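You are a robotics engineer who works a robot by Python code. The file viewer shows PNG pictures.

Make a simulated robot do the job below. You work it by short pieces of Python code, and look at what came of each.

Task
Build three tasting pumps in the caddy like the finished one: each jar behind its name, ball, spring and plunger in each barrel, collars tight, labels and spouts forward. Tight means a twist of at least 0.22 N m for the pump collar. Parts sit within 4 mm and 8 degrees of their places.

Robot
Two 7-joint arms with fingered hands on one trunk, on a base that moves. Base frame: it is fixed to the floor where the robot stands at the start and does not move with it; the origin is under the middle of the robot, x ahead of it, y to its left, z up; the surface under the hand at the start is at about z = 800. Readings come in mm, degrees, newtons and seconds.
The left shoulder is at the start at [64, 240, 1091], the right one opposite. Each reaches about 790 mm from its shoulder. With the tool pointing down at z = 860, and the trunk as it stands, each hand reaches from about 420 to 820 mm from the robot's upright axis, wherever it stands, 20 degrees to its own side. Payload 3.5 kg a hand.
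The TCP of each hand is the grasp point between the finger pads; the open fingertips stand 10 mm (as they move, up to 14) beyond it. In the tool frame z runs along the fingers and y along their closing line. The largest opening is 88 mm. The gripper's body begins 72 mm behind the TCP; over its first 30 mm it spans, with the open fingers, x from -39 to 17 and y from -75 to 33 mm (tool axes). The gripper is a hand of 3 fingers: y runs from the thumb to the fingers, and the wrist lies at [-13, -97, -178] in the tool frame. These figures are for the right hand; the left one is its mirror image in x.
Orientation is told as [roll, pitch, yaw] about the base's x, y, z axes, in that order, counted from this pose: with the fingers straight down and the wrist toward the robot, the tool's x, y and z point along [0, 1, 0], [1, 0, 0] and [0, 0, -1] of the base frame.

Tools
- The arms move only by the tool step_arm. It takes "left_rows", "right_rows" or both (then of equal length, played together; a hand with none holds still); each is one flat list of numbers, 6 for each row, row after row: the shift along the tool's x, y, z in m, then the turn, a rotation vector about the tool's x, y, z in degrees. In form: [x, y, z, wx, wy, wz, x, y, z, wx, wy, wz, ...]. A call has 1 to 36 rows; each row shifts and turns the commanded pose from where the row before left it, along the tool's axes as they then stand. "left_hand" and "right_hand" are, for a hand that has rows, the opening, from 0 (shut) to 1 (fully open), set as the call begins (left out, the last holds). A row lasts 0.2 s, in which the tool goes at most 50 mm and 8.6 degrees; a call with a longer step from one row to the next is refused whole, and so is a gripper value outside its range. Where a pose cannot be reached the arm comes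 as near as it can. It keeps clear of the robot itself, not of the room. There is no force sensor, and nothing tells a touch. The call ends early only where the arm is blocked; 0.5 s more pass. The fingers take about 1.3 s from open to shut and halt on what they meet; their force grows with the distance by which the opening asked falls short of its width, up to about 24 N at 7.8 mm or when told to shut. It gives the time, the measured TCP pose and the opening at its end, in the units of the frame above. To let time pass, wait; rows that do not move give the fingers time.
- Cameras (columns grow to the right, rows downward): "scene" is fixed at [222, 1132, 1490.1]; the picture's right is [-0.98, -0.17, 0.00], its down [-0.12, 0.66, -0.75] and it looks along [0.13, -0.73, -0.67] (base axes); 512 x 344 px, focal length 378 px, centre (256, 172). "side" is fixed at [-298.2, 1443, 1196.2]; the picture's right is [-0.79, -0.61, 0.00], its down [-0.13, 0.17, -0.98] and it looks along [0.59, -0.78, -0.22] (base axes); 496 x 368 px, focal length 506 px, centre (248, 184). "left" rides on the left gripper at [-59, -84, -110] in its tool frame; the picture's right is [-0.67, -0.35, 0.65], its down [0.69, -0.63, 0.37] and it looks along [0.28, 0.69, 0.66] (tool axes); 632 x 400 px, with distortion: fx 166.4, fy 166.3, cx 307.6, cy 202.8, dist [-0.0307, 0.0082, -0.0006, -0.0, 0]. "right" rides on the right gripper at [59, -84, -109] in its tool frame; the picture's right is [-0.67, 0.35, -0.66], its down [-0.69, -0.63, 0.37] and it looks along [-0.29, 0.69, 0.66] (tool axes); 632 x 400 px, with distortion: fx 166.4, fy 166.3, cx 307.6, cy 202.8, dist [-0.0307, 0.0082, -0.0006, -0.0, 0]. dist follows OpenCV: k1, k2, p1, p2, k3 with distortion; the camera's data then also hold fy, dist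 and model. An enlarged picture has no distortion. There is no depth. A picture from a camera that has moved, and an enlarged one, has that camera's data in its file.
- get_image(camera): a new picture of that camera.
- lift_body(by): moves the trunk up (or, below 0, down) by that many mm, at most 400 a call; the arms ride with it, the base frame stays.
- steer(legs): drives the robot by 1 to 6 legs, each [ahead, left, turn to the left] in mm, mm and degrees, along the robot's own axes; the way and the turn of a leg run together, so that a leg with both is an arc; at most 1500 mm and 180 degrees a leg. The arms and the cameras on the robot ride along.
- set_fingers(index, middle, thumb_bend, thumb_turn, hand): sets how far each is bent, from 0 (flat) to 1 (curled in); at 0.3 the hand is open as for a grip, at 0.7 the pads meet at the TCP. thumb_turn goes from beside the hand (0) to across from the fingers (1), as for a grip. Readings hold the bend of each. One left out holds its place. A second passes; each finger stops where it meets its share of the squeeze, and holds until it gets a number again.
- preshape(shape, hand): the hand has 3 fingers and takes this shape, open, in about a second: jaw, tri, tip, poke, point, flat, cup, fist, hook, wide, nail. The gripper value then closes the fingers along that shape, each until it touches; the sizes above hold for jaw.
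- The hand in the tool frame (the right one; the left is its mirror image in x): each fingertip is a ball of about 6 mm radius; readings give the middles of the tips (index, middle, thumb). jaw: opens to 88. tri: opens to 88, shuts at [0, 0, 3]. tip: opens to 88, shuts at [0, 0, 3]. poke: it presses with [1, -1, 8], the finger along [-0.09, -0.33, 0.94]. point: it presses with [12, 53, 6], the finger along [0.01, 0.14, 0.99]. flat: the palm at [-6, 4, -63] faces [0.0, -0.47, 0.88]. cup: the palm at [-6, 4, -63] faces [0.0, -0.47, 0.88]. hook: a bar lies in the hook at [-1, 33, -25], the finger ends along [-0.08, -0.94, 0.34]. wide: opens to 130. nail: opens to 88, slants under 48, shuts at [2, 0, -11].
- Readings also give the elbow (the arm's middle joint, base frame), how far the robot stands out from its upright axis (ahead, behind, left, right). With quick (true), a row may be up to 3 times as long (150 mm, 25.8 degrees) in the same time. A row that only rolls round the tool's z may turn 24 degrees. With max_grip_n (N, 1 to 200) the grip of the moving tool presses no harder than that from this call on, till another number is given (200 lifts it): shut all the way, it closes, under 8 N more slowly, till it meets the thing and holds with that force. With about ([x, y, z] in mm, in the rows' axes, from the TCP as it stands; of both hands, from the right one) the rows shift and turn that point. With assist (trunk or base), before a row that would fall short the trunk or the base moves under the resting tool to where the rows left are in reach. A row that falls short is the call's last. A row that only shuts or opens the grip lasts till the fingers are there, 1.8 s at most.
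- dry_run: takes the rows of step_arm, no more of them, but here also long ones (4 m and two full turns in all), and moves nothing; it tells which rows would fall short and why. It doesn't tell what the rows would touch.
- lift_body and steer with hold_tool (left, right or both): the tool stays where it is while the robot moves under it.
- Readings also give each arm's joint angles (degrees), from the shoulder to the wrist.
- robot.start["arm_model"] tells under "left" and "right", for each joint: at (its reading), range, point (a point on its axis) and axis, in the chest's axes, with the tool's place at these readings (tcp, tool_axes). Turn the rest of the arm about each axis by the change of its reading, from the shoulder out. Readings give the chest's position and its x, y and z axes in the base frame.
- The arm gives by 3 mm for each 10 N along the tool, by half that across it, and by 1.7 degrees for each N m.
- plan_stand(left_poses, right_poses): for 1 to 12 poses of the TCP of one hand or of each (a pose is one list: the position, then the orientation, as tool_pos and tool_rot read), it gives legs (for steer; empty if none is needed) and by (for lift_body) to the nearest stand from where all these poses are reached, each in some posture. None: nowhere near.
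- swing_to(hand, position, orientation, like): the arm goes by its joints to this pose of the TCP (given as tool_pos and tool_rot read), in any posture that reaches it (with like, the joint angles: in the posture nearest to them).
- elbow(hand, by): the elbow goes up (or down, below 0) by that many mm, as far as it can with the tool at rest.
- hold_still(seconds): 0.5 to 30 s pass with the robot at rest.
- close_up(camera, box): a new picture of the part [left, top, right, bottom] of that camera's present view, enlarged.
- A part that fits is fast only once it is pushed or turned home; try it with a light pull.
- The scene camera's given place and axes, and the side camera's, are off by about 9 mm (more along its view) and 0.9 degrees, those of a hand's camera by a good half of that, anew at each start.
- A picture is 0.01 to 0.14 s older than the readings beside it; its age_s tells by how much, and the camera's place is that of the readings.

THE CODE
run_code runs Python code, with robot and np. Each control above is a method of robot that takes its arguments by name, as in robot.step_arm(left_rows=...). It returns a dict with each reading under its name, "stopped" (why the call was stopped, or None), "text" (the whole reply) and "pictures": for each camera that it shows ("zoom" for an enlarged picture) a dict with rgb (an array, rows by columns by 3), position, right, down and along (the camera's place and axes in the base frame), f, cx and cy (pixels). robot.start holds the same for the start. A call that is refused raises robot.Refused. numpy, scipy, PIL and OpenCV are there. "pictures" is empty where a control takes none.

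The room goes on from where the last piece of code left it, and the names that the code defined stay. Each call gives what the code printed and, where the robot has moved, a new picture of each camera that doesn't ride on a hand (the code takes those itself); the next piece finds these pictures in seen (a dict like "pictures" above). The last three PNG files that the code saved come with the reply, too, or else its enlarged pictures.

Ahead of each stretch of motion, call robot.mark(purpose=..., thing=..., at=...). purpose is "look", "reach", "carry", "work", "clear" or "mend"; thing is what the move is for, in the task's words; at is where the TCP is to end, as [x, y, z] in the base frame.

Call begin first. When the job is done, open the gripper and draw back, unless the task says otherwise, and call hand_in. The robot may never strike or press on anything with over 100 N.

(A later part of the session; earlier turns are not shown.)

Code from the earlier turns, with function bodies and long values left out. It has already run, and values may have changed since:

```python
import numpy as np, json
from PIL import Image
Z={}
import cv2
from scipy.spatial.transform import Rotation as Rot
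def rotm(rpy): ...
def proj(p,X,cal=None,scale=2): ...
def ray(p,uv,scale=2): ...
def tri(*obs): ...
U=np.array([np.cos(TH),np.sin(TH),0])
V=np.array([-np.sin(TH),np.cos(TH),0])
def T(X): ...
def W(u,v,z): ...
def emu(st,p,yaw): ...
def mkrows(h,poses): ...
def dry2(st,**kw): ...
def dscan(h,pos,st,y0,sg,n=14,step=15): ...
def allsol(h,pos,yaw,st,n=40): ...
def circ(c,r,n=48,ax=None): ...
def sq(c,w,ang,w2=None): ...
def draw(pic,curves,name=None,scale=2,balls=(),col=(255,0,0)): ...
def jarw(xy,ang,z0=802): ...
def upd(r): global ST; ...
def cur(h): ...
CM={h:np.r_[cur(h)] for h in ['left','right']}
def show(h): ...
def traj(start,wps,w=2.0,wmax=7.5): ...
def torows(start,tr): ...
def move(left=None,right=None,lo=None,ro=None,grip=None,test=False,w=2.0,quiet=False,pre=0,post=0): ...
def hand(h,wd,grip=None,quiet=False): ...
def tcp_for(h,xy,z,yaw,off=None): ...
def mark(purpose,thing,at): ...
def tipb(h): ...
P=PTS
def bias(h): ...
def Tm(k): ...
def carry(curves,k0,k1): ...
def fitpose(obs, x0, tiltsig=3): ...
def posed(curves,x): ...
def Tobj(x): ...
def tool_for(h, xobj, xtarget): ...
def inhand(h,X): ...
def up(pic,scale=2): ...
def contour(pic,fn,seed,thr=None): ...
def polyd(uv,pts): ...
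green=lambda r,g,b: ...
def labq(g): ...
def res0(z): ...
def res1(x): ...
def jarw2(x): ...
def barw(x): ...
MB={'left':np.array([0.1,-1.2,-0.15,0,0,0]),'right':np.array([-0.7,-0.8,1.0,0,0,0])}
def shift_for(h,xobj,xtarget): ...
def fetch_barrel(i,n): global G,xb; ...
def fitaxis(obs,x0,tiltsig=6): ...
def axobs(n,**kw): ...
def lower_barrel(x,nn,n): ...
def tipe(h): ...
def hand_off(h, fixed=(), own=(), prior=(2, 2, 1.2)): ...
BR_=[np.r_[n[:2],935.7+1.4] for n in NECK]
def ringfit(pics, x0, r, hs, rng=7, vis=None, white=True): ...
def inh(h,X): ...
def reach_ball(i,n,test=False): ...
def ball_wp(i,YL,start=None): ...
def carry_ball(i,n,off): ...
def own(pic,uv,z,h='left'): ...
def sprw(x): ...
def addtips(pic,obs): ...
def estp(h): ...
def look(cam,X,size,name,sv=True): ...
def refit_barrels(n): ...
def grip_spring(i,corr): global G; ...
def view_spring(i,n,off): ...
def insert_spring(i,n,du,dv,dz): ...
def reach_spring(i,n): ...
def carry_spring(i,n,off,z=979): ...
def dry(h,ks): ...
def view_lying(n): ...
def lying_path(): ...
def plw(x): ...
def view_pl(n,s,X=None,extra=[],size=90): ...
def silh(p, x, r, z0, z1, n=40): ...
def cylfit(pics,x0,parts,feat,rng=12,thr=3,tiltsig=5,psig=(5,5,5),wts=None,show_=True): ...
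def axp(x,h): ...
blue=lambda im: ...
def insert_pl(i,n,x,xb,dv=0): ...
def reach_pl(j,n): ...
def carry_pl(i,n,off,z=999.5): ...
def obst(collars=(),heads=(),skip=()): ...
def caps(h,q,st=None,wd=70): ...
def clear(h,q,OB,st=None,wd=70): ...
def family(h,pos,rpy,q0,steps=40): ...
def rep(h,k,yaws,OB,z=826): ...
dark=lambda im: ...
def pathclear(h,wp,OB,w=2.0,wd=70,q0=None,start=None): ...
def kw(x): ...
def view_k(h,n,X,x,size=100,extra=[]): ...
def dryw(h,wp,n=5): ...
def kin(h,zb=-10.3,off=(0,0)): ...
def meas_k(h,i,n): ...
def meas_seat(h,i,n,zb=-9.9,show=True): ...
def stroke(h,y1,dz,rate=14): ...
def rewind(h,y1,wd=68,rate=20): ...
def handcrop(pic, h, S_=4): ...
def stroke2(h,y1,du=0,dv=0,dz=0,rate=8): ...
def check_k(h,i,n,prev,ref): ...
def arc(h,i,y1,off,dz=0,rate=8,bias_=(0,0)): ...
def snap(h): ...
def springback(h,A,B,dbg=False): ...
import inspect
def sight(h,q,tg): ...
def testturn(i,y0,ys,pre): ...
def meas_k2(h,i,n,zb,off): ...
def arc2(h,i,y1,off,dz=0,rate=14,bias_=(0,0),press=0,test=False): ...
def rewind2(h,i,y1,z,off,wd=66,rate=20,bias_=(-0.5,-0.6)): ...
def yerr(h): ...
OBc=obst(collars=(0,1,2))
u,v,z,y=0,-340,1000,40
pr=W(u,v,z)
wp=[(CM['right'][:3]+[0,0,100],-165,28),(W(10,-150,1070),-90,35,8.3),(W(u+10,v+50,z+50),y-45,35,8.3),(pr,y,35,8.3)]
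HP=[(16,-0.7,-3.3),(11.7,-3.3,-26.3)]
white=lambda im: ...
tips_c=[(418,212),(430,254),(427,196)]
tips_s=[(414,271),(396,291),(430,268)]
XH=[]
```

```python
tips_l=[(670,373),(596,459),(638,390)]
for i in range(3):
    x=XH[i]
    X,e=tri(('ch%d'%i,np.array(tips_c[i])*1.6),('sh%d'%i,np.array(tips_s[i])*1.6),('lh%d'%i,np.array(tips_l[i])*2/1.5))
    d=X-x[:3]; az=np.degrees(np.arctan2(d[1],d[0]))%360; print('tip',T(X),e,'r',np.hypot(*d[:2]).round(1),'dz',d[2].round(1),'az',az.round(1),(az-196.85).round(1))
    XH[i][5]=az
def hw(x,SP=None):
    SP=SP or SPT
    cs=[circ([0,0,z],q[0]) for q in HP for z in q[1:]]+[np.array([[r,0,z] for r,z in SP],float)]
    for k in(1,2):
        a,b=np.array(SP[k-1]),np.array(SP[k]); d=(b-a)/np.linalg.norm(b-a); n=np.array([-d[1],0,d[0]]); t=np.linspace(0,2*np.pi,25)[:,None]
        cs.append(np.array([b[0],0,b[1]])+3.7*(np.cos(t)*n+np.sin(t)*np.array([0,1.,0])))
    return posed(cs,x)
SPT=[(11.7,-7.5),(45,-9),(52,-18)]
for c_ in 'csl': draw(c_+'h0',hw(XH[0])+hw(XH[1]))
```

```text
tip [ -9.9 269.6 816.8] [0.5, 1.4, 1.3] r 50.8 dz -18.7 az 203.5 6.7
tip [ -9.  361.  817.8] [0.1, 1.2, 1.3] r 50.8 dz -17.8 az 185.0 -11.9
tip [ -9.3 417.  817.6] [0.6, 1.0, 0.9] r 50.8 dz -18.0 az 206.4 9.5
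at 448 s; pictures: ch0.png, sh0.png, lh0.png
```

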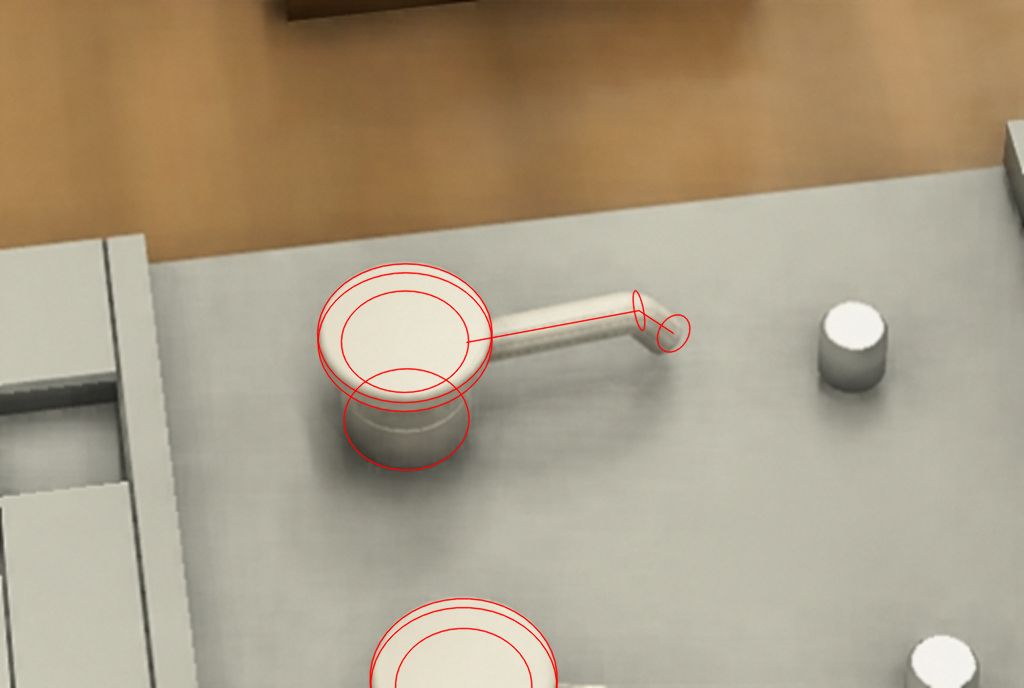

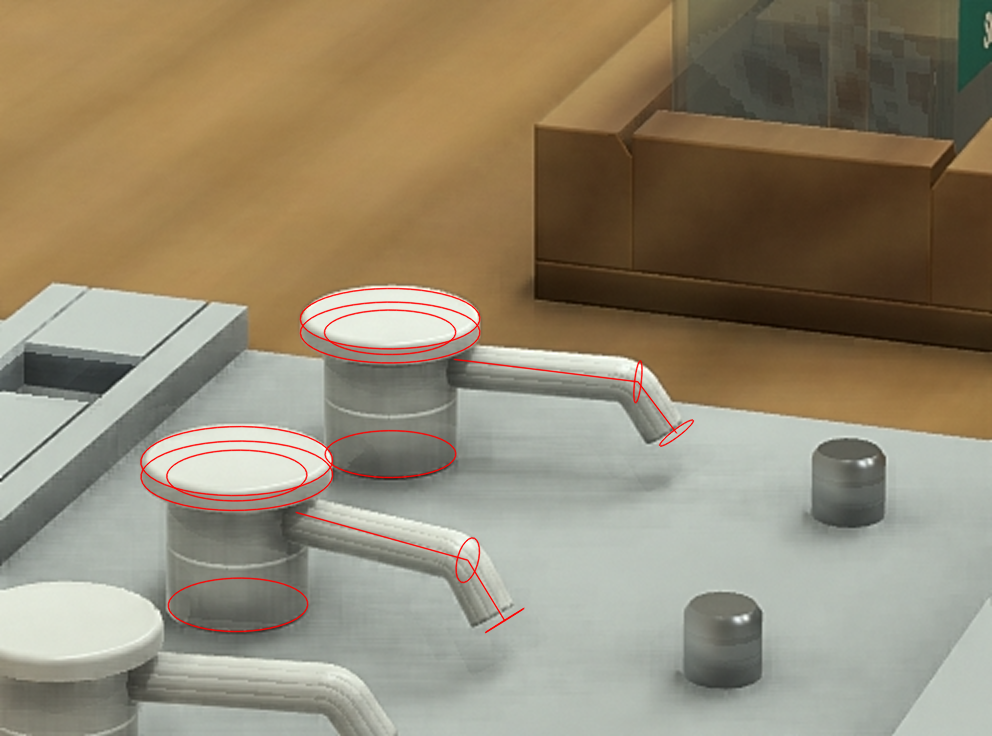

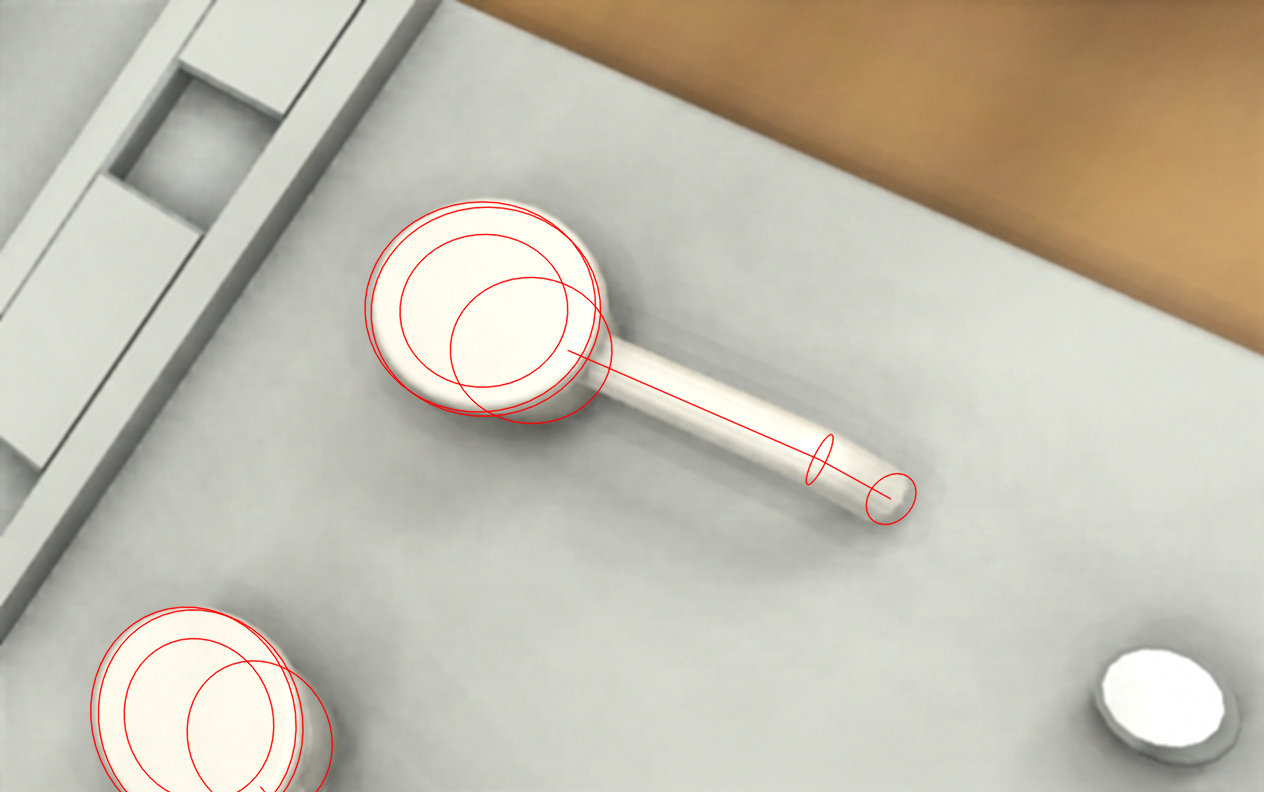

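```python
SPT=[(11.7,-8.8),(43,-9.2),(50,-17.7)]
for i in range(3):
    y=XH[i][5]-270; pg=tcp_for('left',XH[i][:2],821,y)
    OBh=obst(collars=(0,1,2),heads=tuple(range(i)),skip=())
    wp=[(pg+[0,0,60],y),(pg,y)]
    q,out=pathclear('left',wp,OBh,wd=44); print(i,round(y),q.round(),dryw('left',wp)[:60])
    OBp=obst(collars=(0,1,2),heads=tuple(range(i)),skip=(i,))
    pt=np.r_[BR_[i][:2],1018]
    wp2=[(pg+[0,0,60],y),(W(35,215,1040),-73),(pt+[0,0,25],-73),(pt,-73),(pt-[0,0,42],-73)]
    q2,out=pathclear('left',wp2,OBp,wd=24,q0=q,start=np.r_[pg,0,0,y]); print('   ',q2.round(),clear('left',q2,OBp,wd=24)[:3],dryw('left',wp+wp2)[:100])
```

```text
13 rows; least ((72, 'fing', 'jar2'), 1091, np.float64(0.0)) row 11 ; end ((73, 'fing', 'jar2'), 1081, np.float64(0.0))
0 -66 [ 72.  74. -73.  78. 153. -76. -63.] every row is in reach
18 rows; least ((29, 'fing', 'stem1'), 1132, np.float64(0.0)) row 11 ; end ((46, 'fing', 'jar0'), 1098, np.float64(0.0))
    [ 94.  37. -60.  99. 122. -77.   4.] [(46, 'fing', 'jar0'), (49, 'thumb', 'jar0'), (69, 'fing', 'jar0')] every row is in reach
15 rows; least ((144, 'fing', 'jar2'), 1108, np.float64(0.01)) row 9 ; end ((147, 'fing', 'jar2'), 1027, np.float64(0.0))
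1 -85 [  64.   61.  -45.   52.  153. -121.  -66.] every row is in reach
16 rows; least ((32, 'fing', 'stem2'), 1090, np.float64(0.0)) row 9 ; end ((46, 'fing', 'jar1'), 1039, np.float64(0.0))
    [ 76.  46. -40. 106. 129. -97.   4.] [(46, 'fing', 'jar1'), (49, 'thumb', 'jar1'), (51, 'fing', 'head0')] every row is in reach
12 rows; least ((188, 'fing', 'collar2'), 1200, np.float64(0.0)) row 0 ; end ((222, 'fing', 'jar2'), 1033, np.float64(0.0))
2 -64 [  63.   63.  -43.   38.  151. -114.  -66.] every row is in reach
15 rows; least ((46, 'fing', 'jar2'), 1032, np.float64(0.0)) row 14 ; end ((46, 'fing', 'jar2'), 1032, np.float64(0.0))
    [  66.   58.  -29.  104.  141. -107.   -6.] [(46, 'fing', 'jar2'), (49, 'thumb', 'jar2'), (50, 'fing', 'head1')] every row is in reach
at 448 s; pictures: scene, side
```

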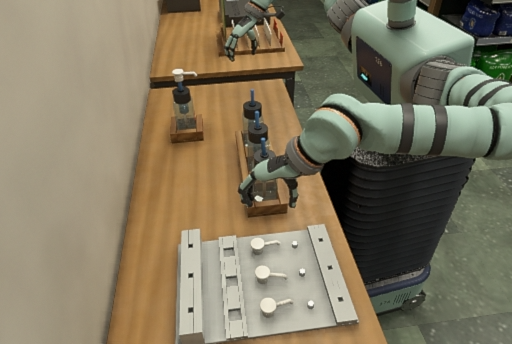

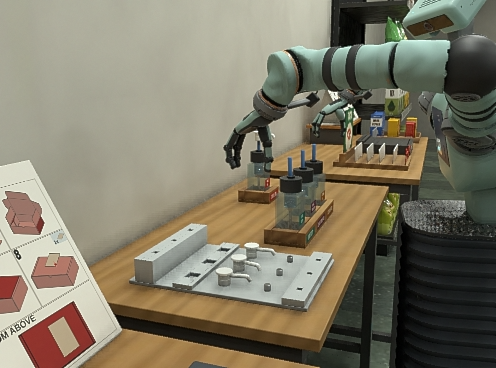

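```python
def hfit(pics,x0,psig=(3,3,3),tiltsig=2,rng=8,parts=None):
    x=cylfit(pics,np.r_[x0[:5],0],parts or HP,white,rng=rng,thr=2,tiltsig=tiltsig,psig=psig,show_=False); return x
def hpose(x,az):
    R=Rot.from_euler('ZYX',[0,x[4],x[3]],degrees=True)*Rot.from_euler('z',az,degrees=True); e=R.as_euler('ZYX',degrees=True); return np.r_[x[:3],e[2],e[1],e[0]]
i=0; y=XH[i][5]-270; pg=tcp_for('left',XH[i][:2],821.3,y,off=[1.3,0,0])-MB['left'][:3]
mark('reach','pump head',pg)
move(left=[(pg+[0,0,110],y+12,30),(pg+[0,0,36],y,22)],lo=46,grip=200)
X=XH[i][:3]+[0,0,-5]
look('scene',X,110,'c170',sv=False); look('side',X,110,'s170',sv=False); look('left',X-12*U,120,'l170',sv=False)
x1=hfit(['l170'],XH[i],psig=(4,4,0.05),tiltsig=0.05,parts=HP[:1]); print(inh('left',x1[:3]),inh('left',XH[i][:3]))
for c_ in 'csl': draw(c_+'170',hw(XH[i]),balls=tipe('left'))
```

```text
left t 451.0 stop None pos [311.7 621.5 856.2] T [ 40.  274.5 856.2] rot [ -0.2  -0.3 -66.6] err [ 1.6 -1.4 -1.4 -0.2 -0.3 -0.1] w 45.8 tips [[-5.4, 29.1, 3.0], [9.1, 28.8, 2.8], [0.8, -30.5, 3.8]] q [ 79.  77. -78.  82. 157. -77. -62.] elb [   6.  671. 1107.]
fit [ 41.2 275.7 835.5] [-0. -0.] n {'l170': 26} med 0.2 dil [0.2]
[ 0.87400728 -0.62695261 20.38312821] [ 0.3018919  -0.49976156 20.38465877]
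at 451 s; pictures: scene, side, c170.png, s170.png, l170.png
```

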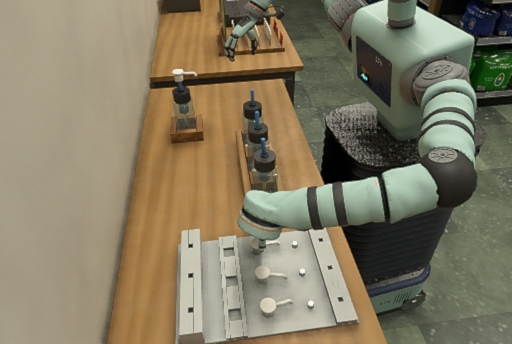

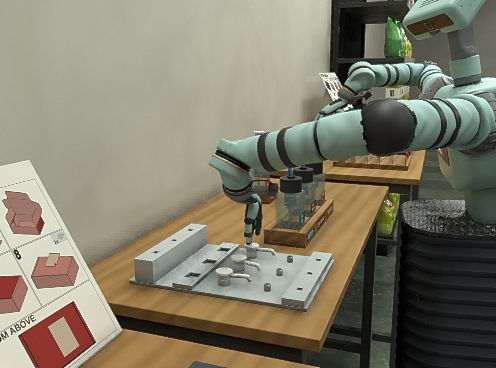

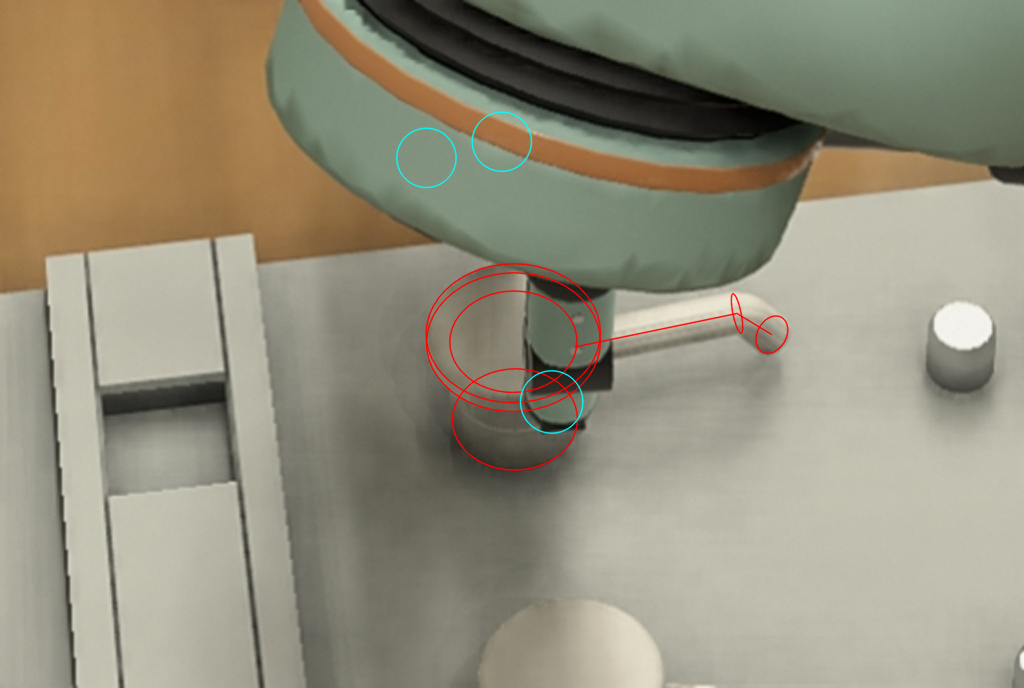

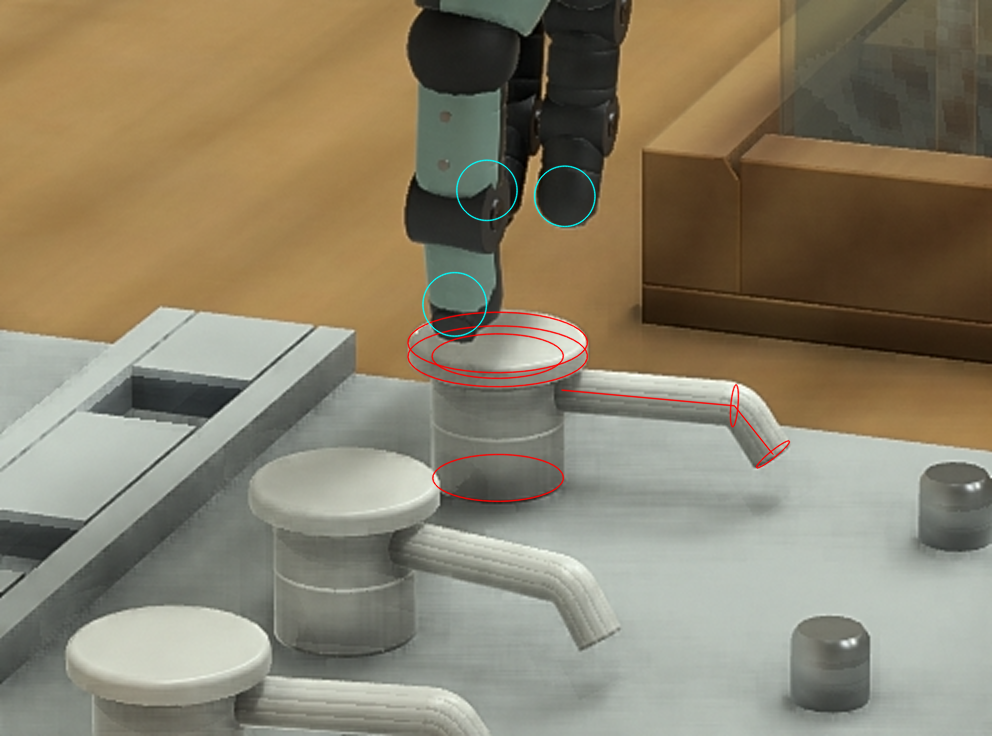

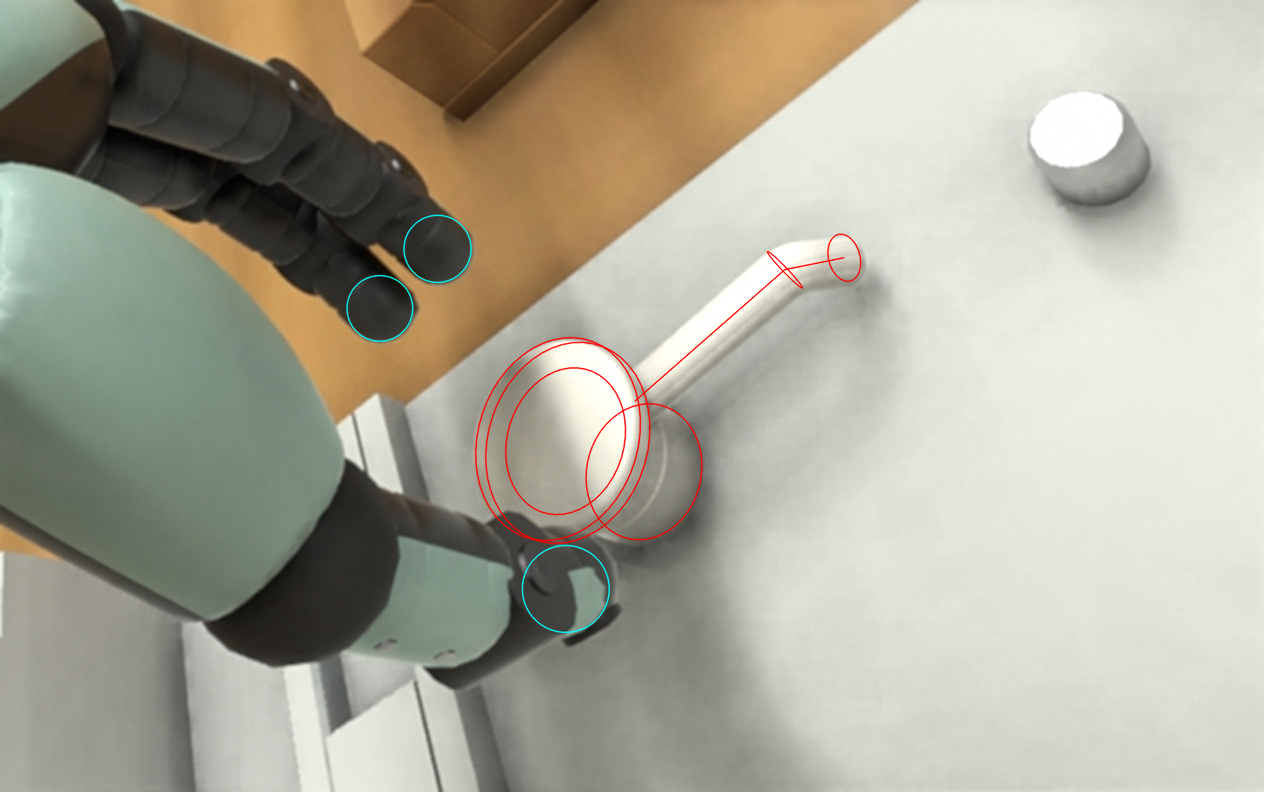

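```python
p=CM['left'][:3]+rotm([0,0,y])@[-0.8,-0.3,0]; p[2]=823.2
move(left=[(p+[0,0,14],y,14),(p,y,8)])
look('side',X,90,'s171',sv=False); look('left',X-12*U,110,'l171',sv=False)
x1=hfit(['l171'],XH[i],psig=(4,4,0.05),tiltsig=0.05,parts=HP[:1]); print(inh('left',x1[:3]),inh('left',XH[i][:3]))
for c_ in 'sl': draw(c_+'171',hw(XH[i]),balls=tipe('left'))
```

```text
left t 452.6 stop None pos [309.8 621.5 821.2] T [ 38.2 275.  821.2] rot [ -0.2  -0.2 -66.6] err [ 0.6 -1.3 -2.  -0.2 -0.2 -0.1] w 45.8 tips [[-5.4, 29.1, 3.0], [9.1, 28.8, 2.8], [0.8, -30.5, 3.8]] q [ 73.  75. -74.  80. 153. -76. -64.] elb [  11.  672. 1089.]
fit [ 41.7 275.7 835.5] [-0. -0.] n {'l171': 27} med 0.18 dil [0.7]
[  3.08194379  -0.10125121 -13.85733963] [  1.95145969  -0.03930701 -13.85436566]
at 453 s; pictures: scene, side, s171.png, l171.png
```

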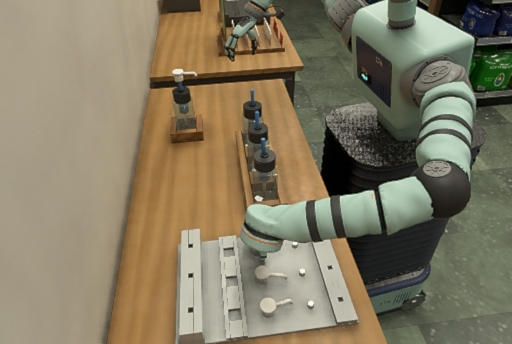

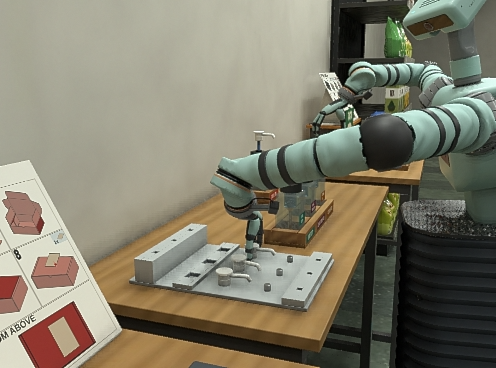

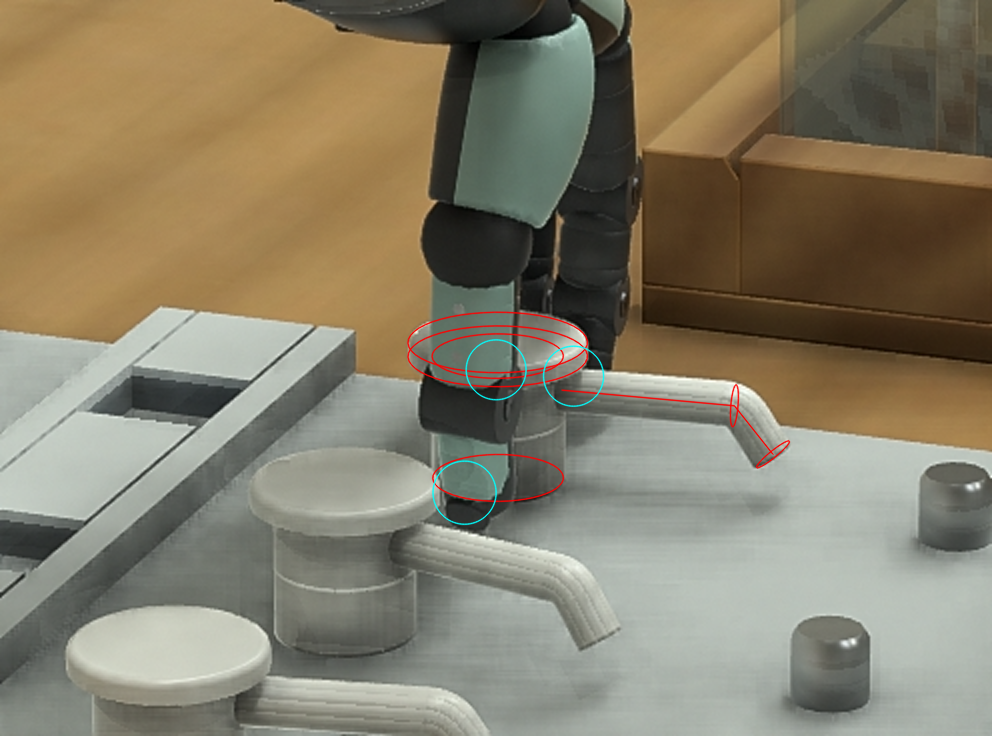

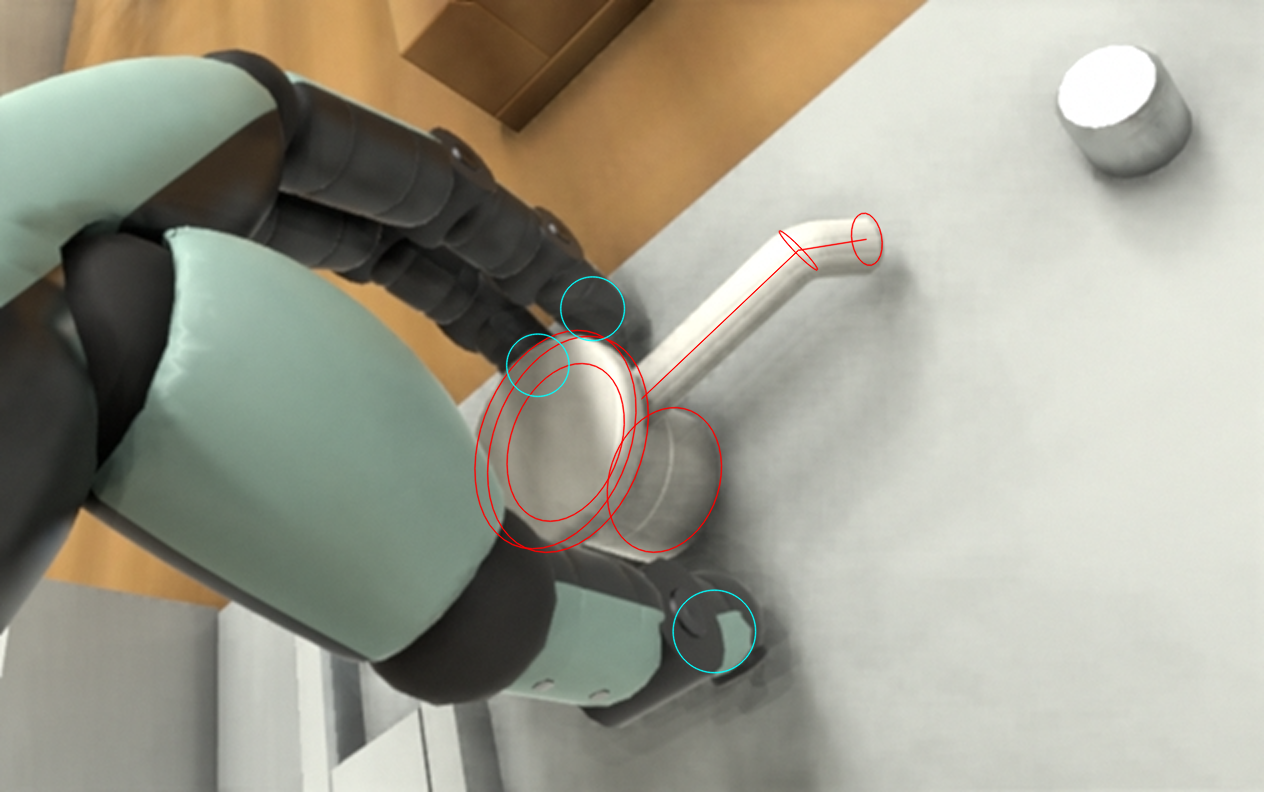

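```python
p=CM['left'][:3]+rotm([0,0,y])@[1.3,0,0]
move(left=[(p,y,2)],w=1,lo=32,quiet=True)
hand('left',15.5,grip=14)
look('side',X,90,'s172',sv=False); look('left',X-12*U,110,'l172',sv=False)
x1=hfit(['l172','s172'],XH[i],psig=(3,3,1),tiltsig=3); print(inh('left',x1[:3]))
for c_ in 'sl': draw(c_+'172',hw(XH[i]),balls=tipe('left'))
```

```text
left t 455.2 stop None pos [310.7 622.2 821.9] T [ 39.2 275.5 821.9] rot [ -0.2  -0.2 -66.6] err [ 0.3 -1.1 -1.3 -0.2 -0.2 -0.1] w 18.6 tips [[-5.6, 13.4, 2.8], [9.3, 15.0, 2.6], [-0.9, -14.5, 2.0]] q [ 73.  75. -74.  80. 153. -76. -64.] elb [  12.  669. 1088.]
fit [ 41.1 275.5 836.6] [-0.5 -0.3] n {'l172': 15, 's172': 59} med 0.67 dil [-0.2  0.2]
[  0.54785589   0.68513835 -14.80624017]
at 455 s; pictures: scene, side, s172.png, l172.png
```

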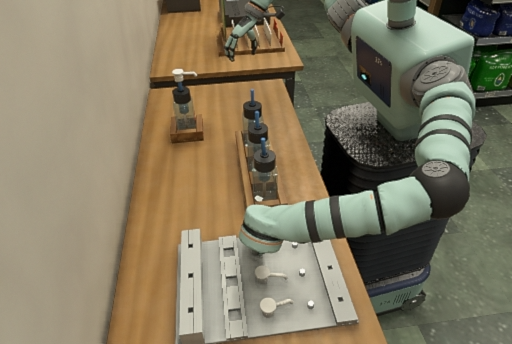

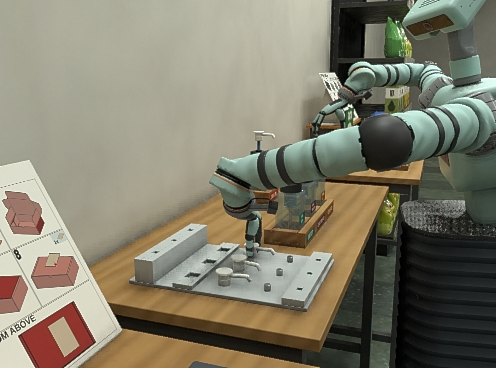

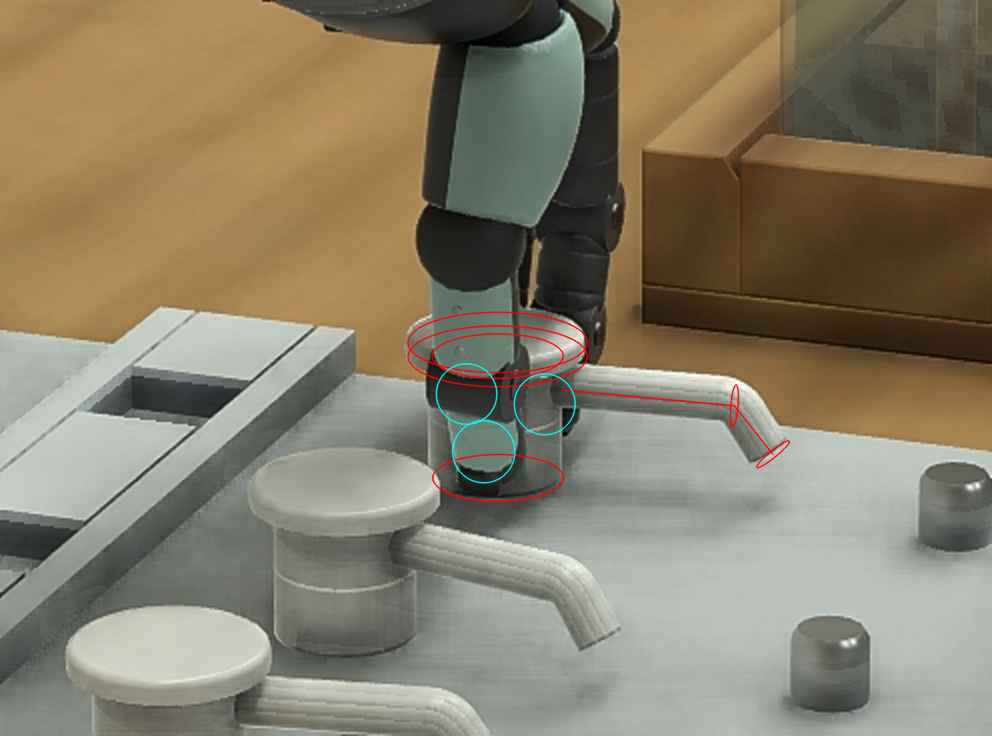

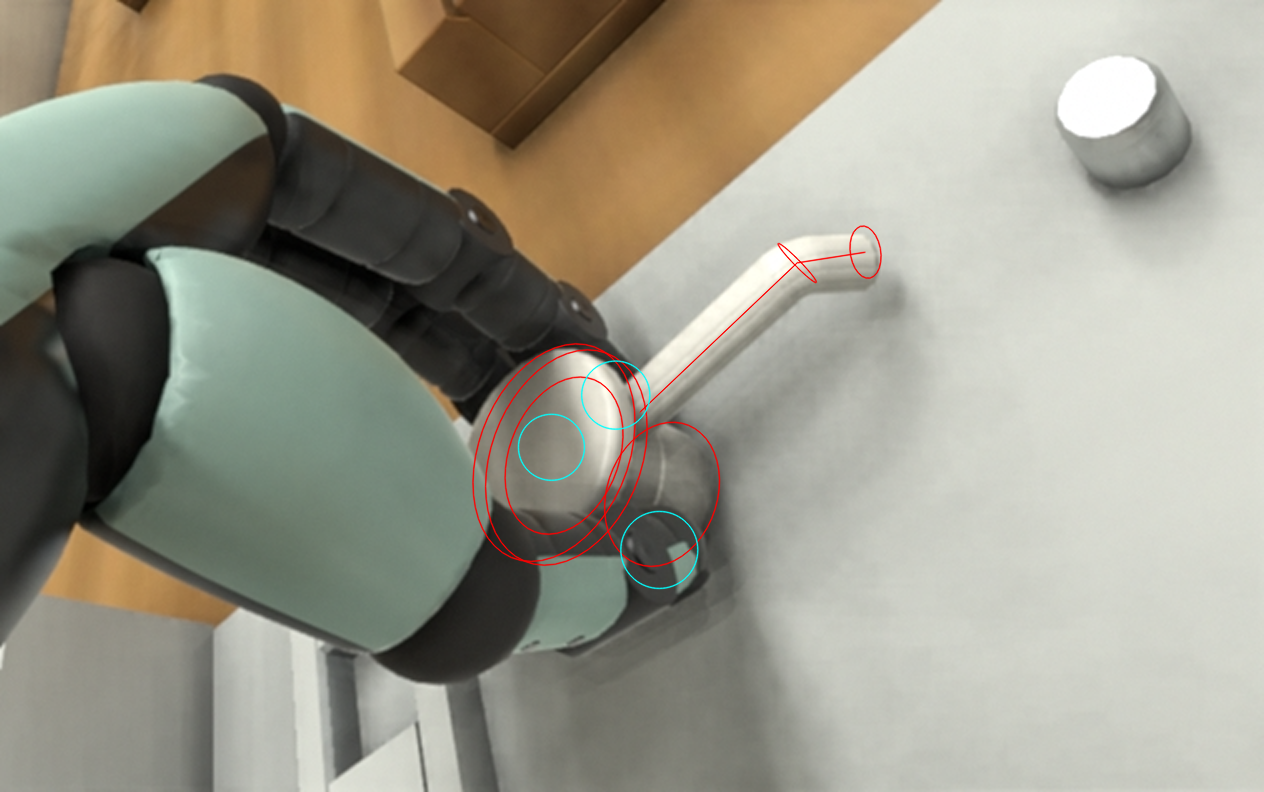

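```python
k=0; yt=-74.3
p=CM['left'][:3].copy()
st=W(-0.5,-114.8,0)
pt=tcp_for('left',st[:2],1018.5,yt,off=[1.0,0.5,0])-MB['left'][:3]*[1,1,0]
mark('carry','pump head onto the sesame oil pump',pt-[0,0,17])
OBp=obst(collars=(0,1,2),skip=(k,))
wp=[(p+[0,0,22],y,9),(W(38,262,940),y,32),(W(25,215,1046),-70,34),(W(8,60,1058),yt,38),(pt+[0,0,30]+25*V,yt,32),(pt+[0,0,16],yt,20),(pt,yt,9)]
q,out=pathclear('left',wp,OBp,wd=24); print([o[0][0] for o in out])
move(left=wp)
def look4(n,X,size=90):
    look('scene',X,size,'c'+n,sv=False); look('side',X,size,'s'+n,sv=False); look('left',X,size+20,'l'+n,sv=False); look('right',X,size+10,'r'+n,sv=False)
def inhand_x(h,off,az_tool=180):
    k=estp(h); return np.r_[k[:3]+rotm(k[3:])@np.array(off,float),0,0,k[5]+90+az_tool]
X=np.r_[st[:2],1005]-12*U
look4('173',X,100)
x0=inhand_x('left',[1.0,0.5,-14.6])
for c_ in 'slr': draw(c_+'173',hw(x0)+[circ(np.r_[st[:2],1000],4.7),circ(np.r_[st[:2],960],4.7)])
```

```text
23 rows; least ((40, 'fing', 'stem2'), 1136, np.float64(0.0)) row 11 ; end ((80, 'thumb', 'stem1'), 1112, np.float64(0.0))
[83, 83, 83, 80, 75, 76, 79, 81, 79, 72, 53, 40, 45, 52, 43, 42, 41, 53, 70, 80, 82, 81, 80]
left t 460.7 stop None pos [ 384.4  238.5 1018.6] T [  -1.5 -113.1 1018.6] rot [  0.    0.1 -74.5] err [ 0.4  0.4  0.1  0.   0.1 -0.2] w 18.2 tips [[-6.0, 11.7, 2.4], [9.3, 15.0, 2.6], [-0.9, -14.5, 2.0]] q [111.  43. -75.  98. 137. -67.  -5.] elb [ 180.  557. 1184.]
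at 461 s; pictures: scene, side, s173.png, l173.png, r173.png
```

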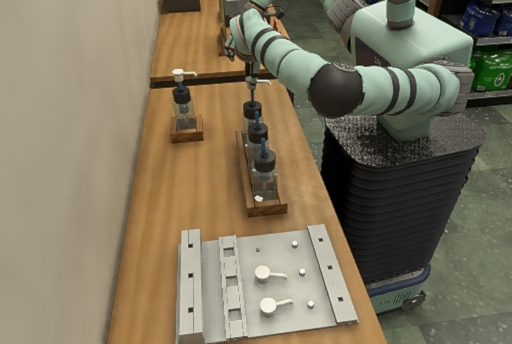

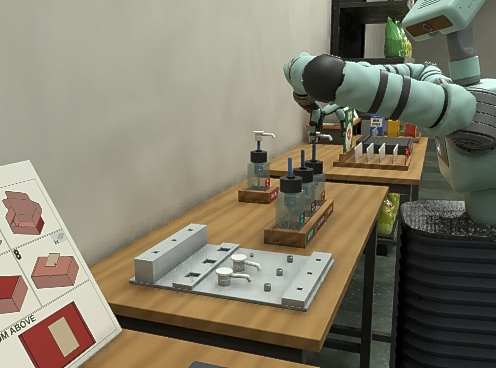

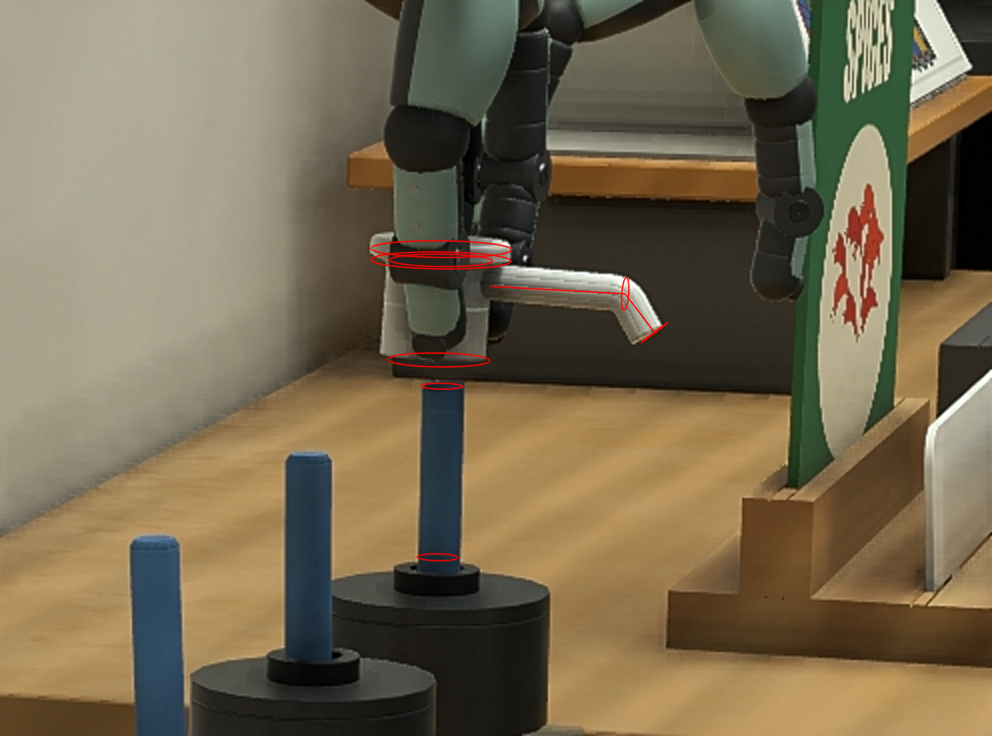

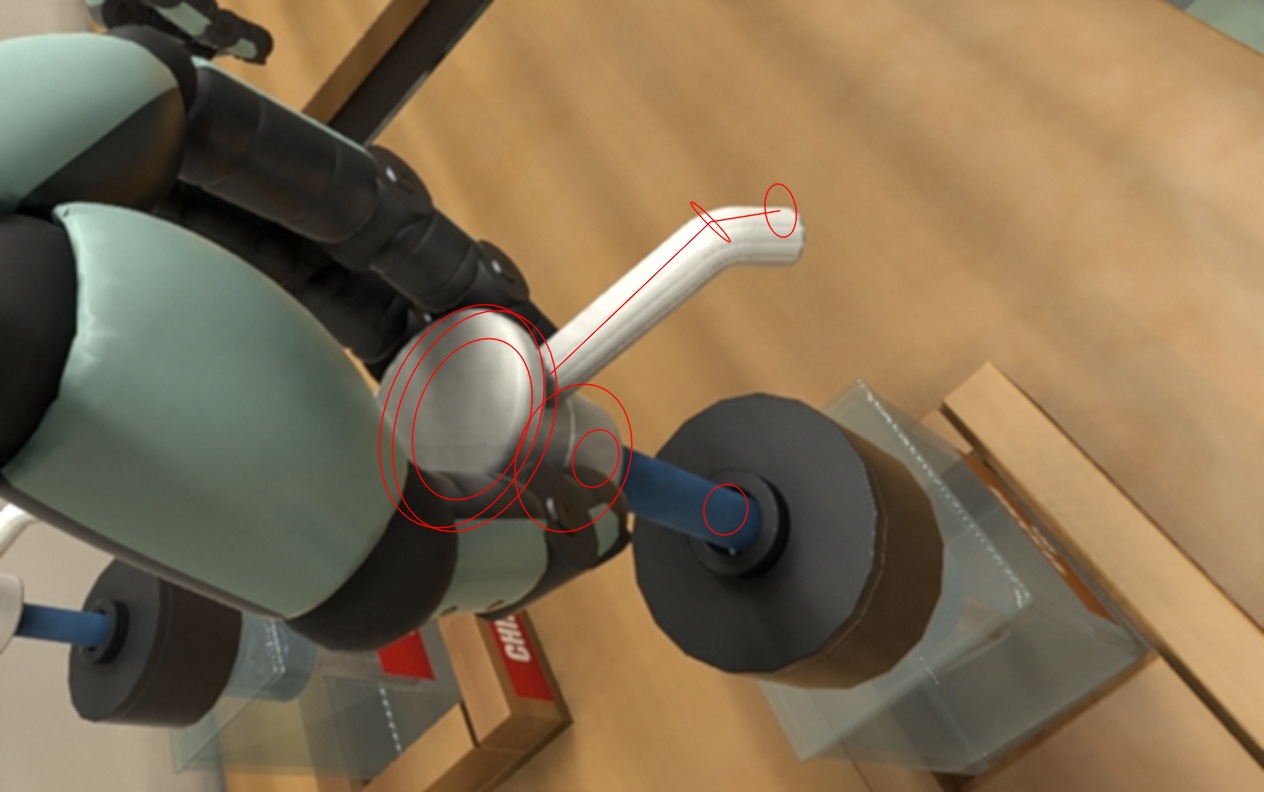

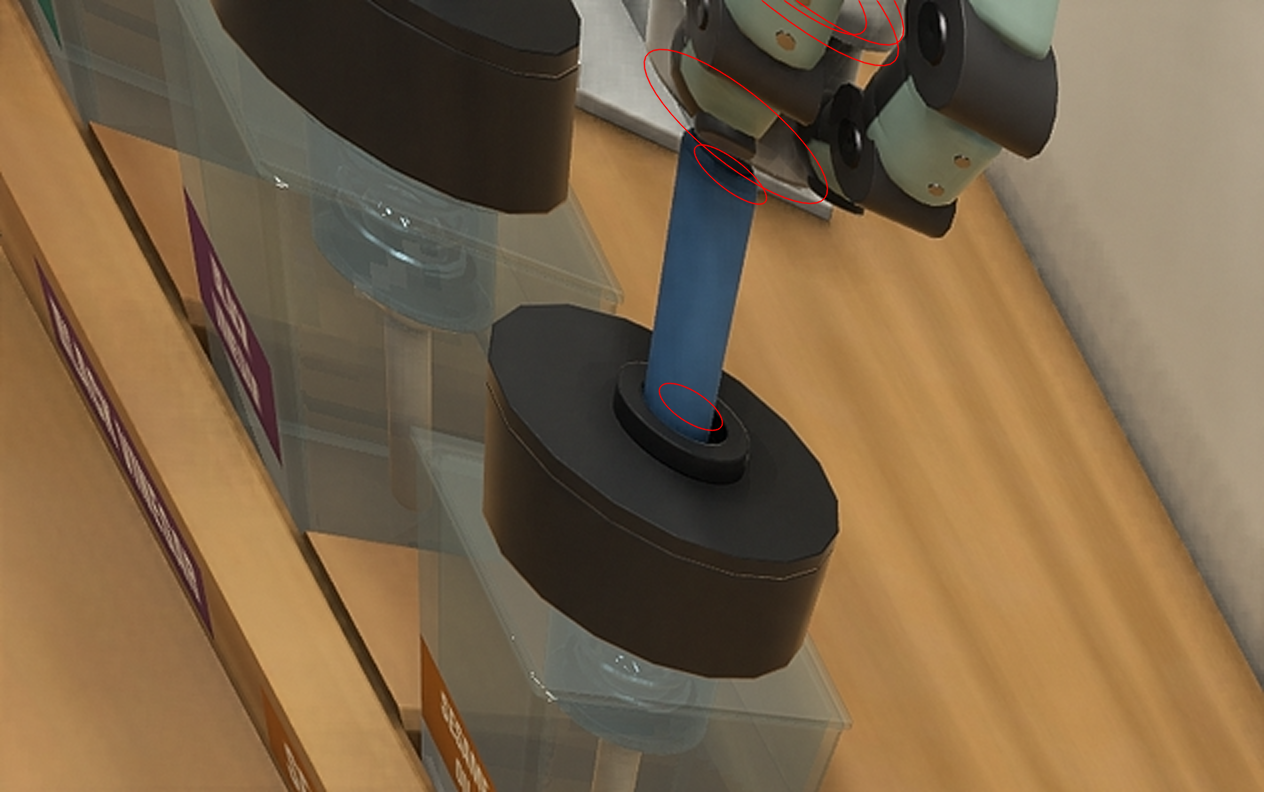

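```python
X=np.r_[st[:2],1012]-16*U
look('scene',X,62,'c174',sv=False); look('side',X,62,'s174',sv=False); look('left',X,80,'l174',sv=False); look('right',X+[0,0,5],100,'r174',sv=False)
def show_g(pic,g=0.7):
    im=up(pic); Image.fromarray(np.clip(255*(im/255.)**g,0,255).astype(np.uint8)).save(pic+'.png')
for c_ in 'csl': show_g(c_+'174')
```

```text
at 461 s; pictures: c174.png, s174.png, l174.png
```

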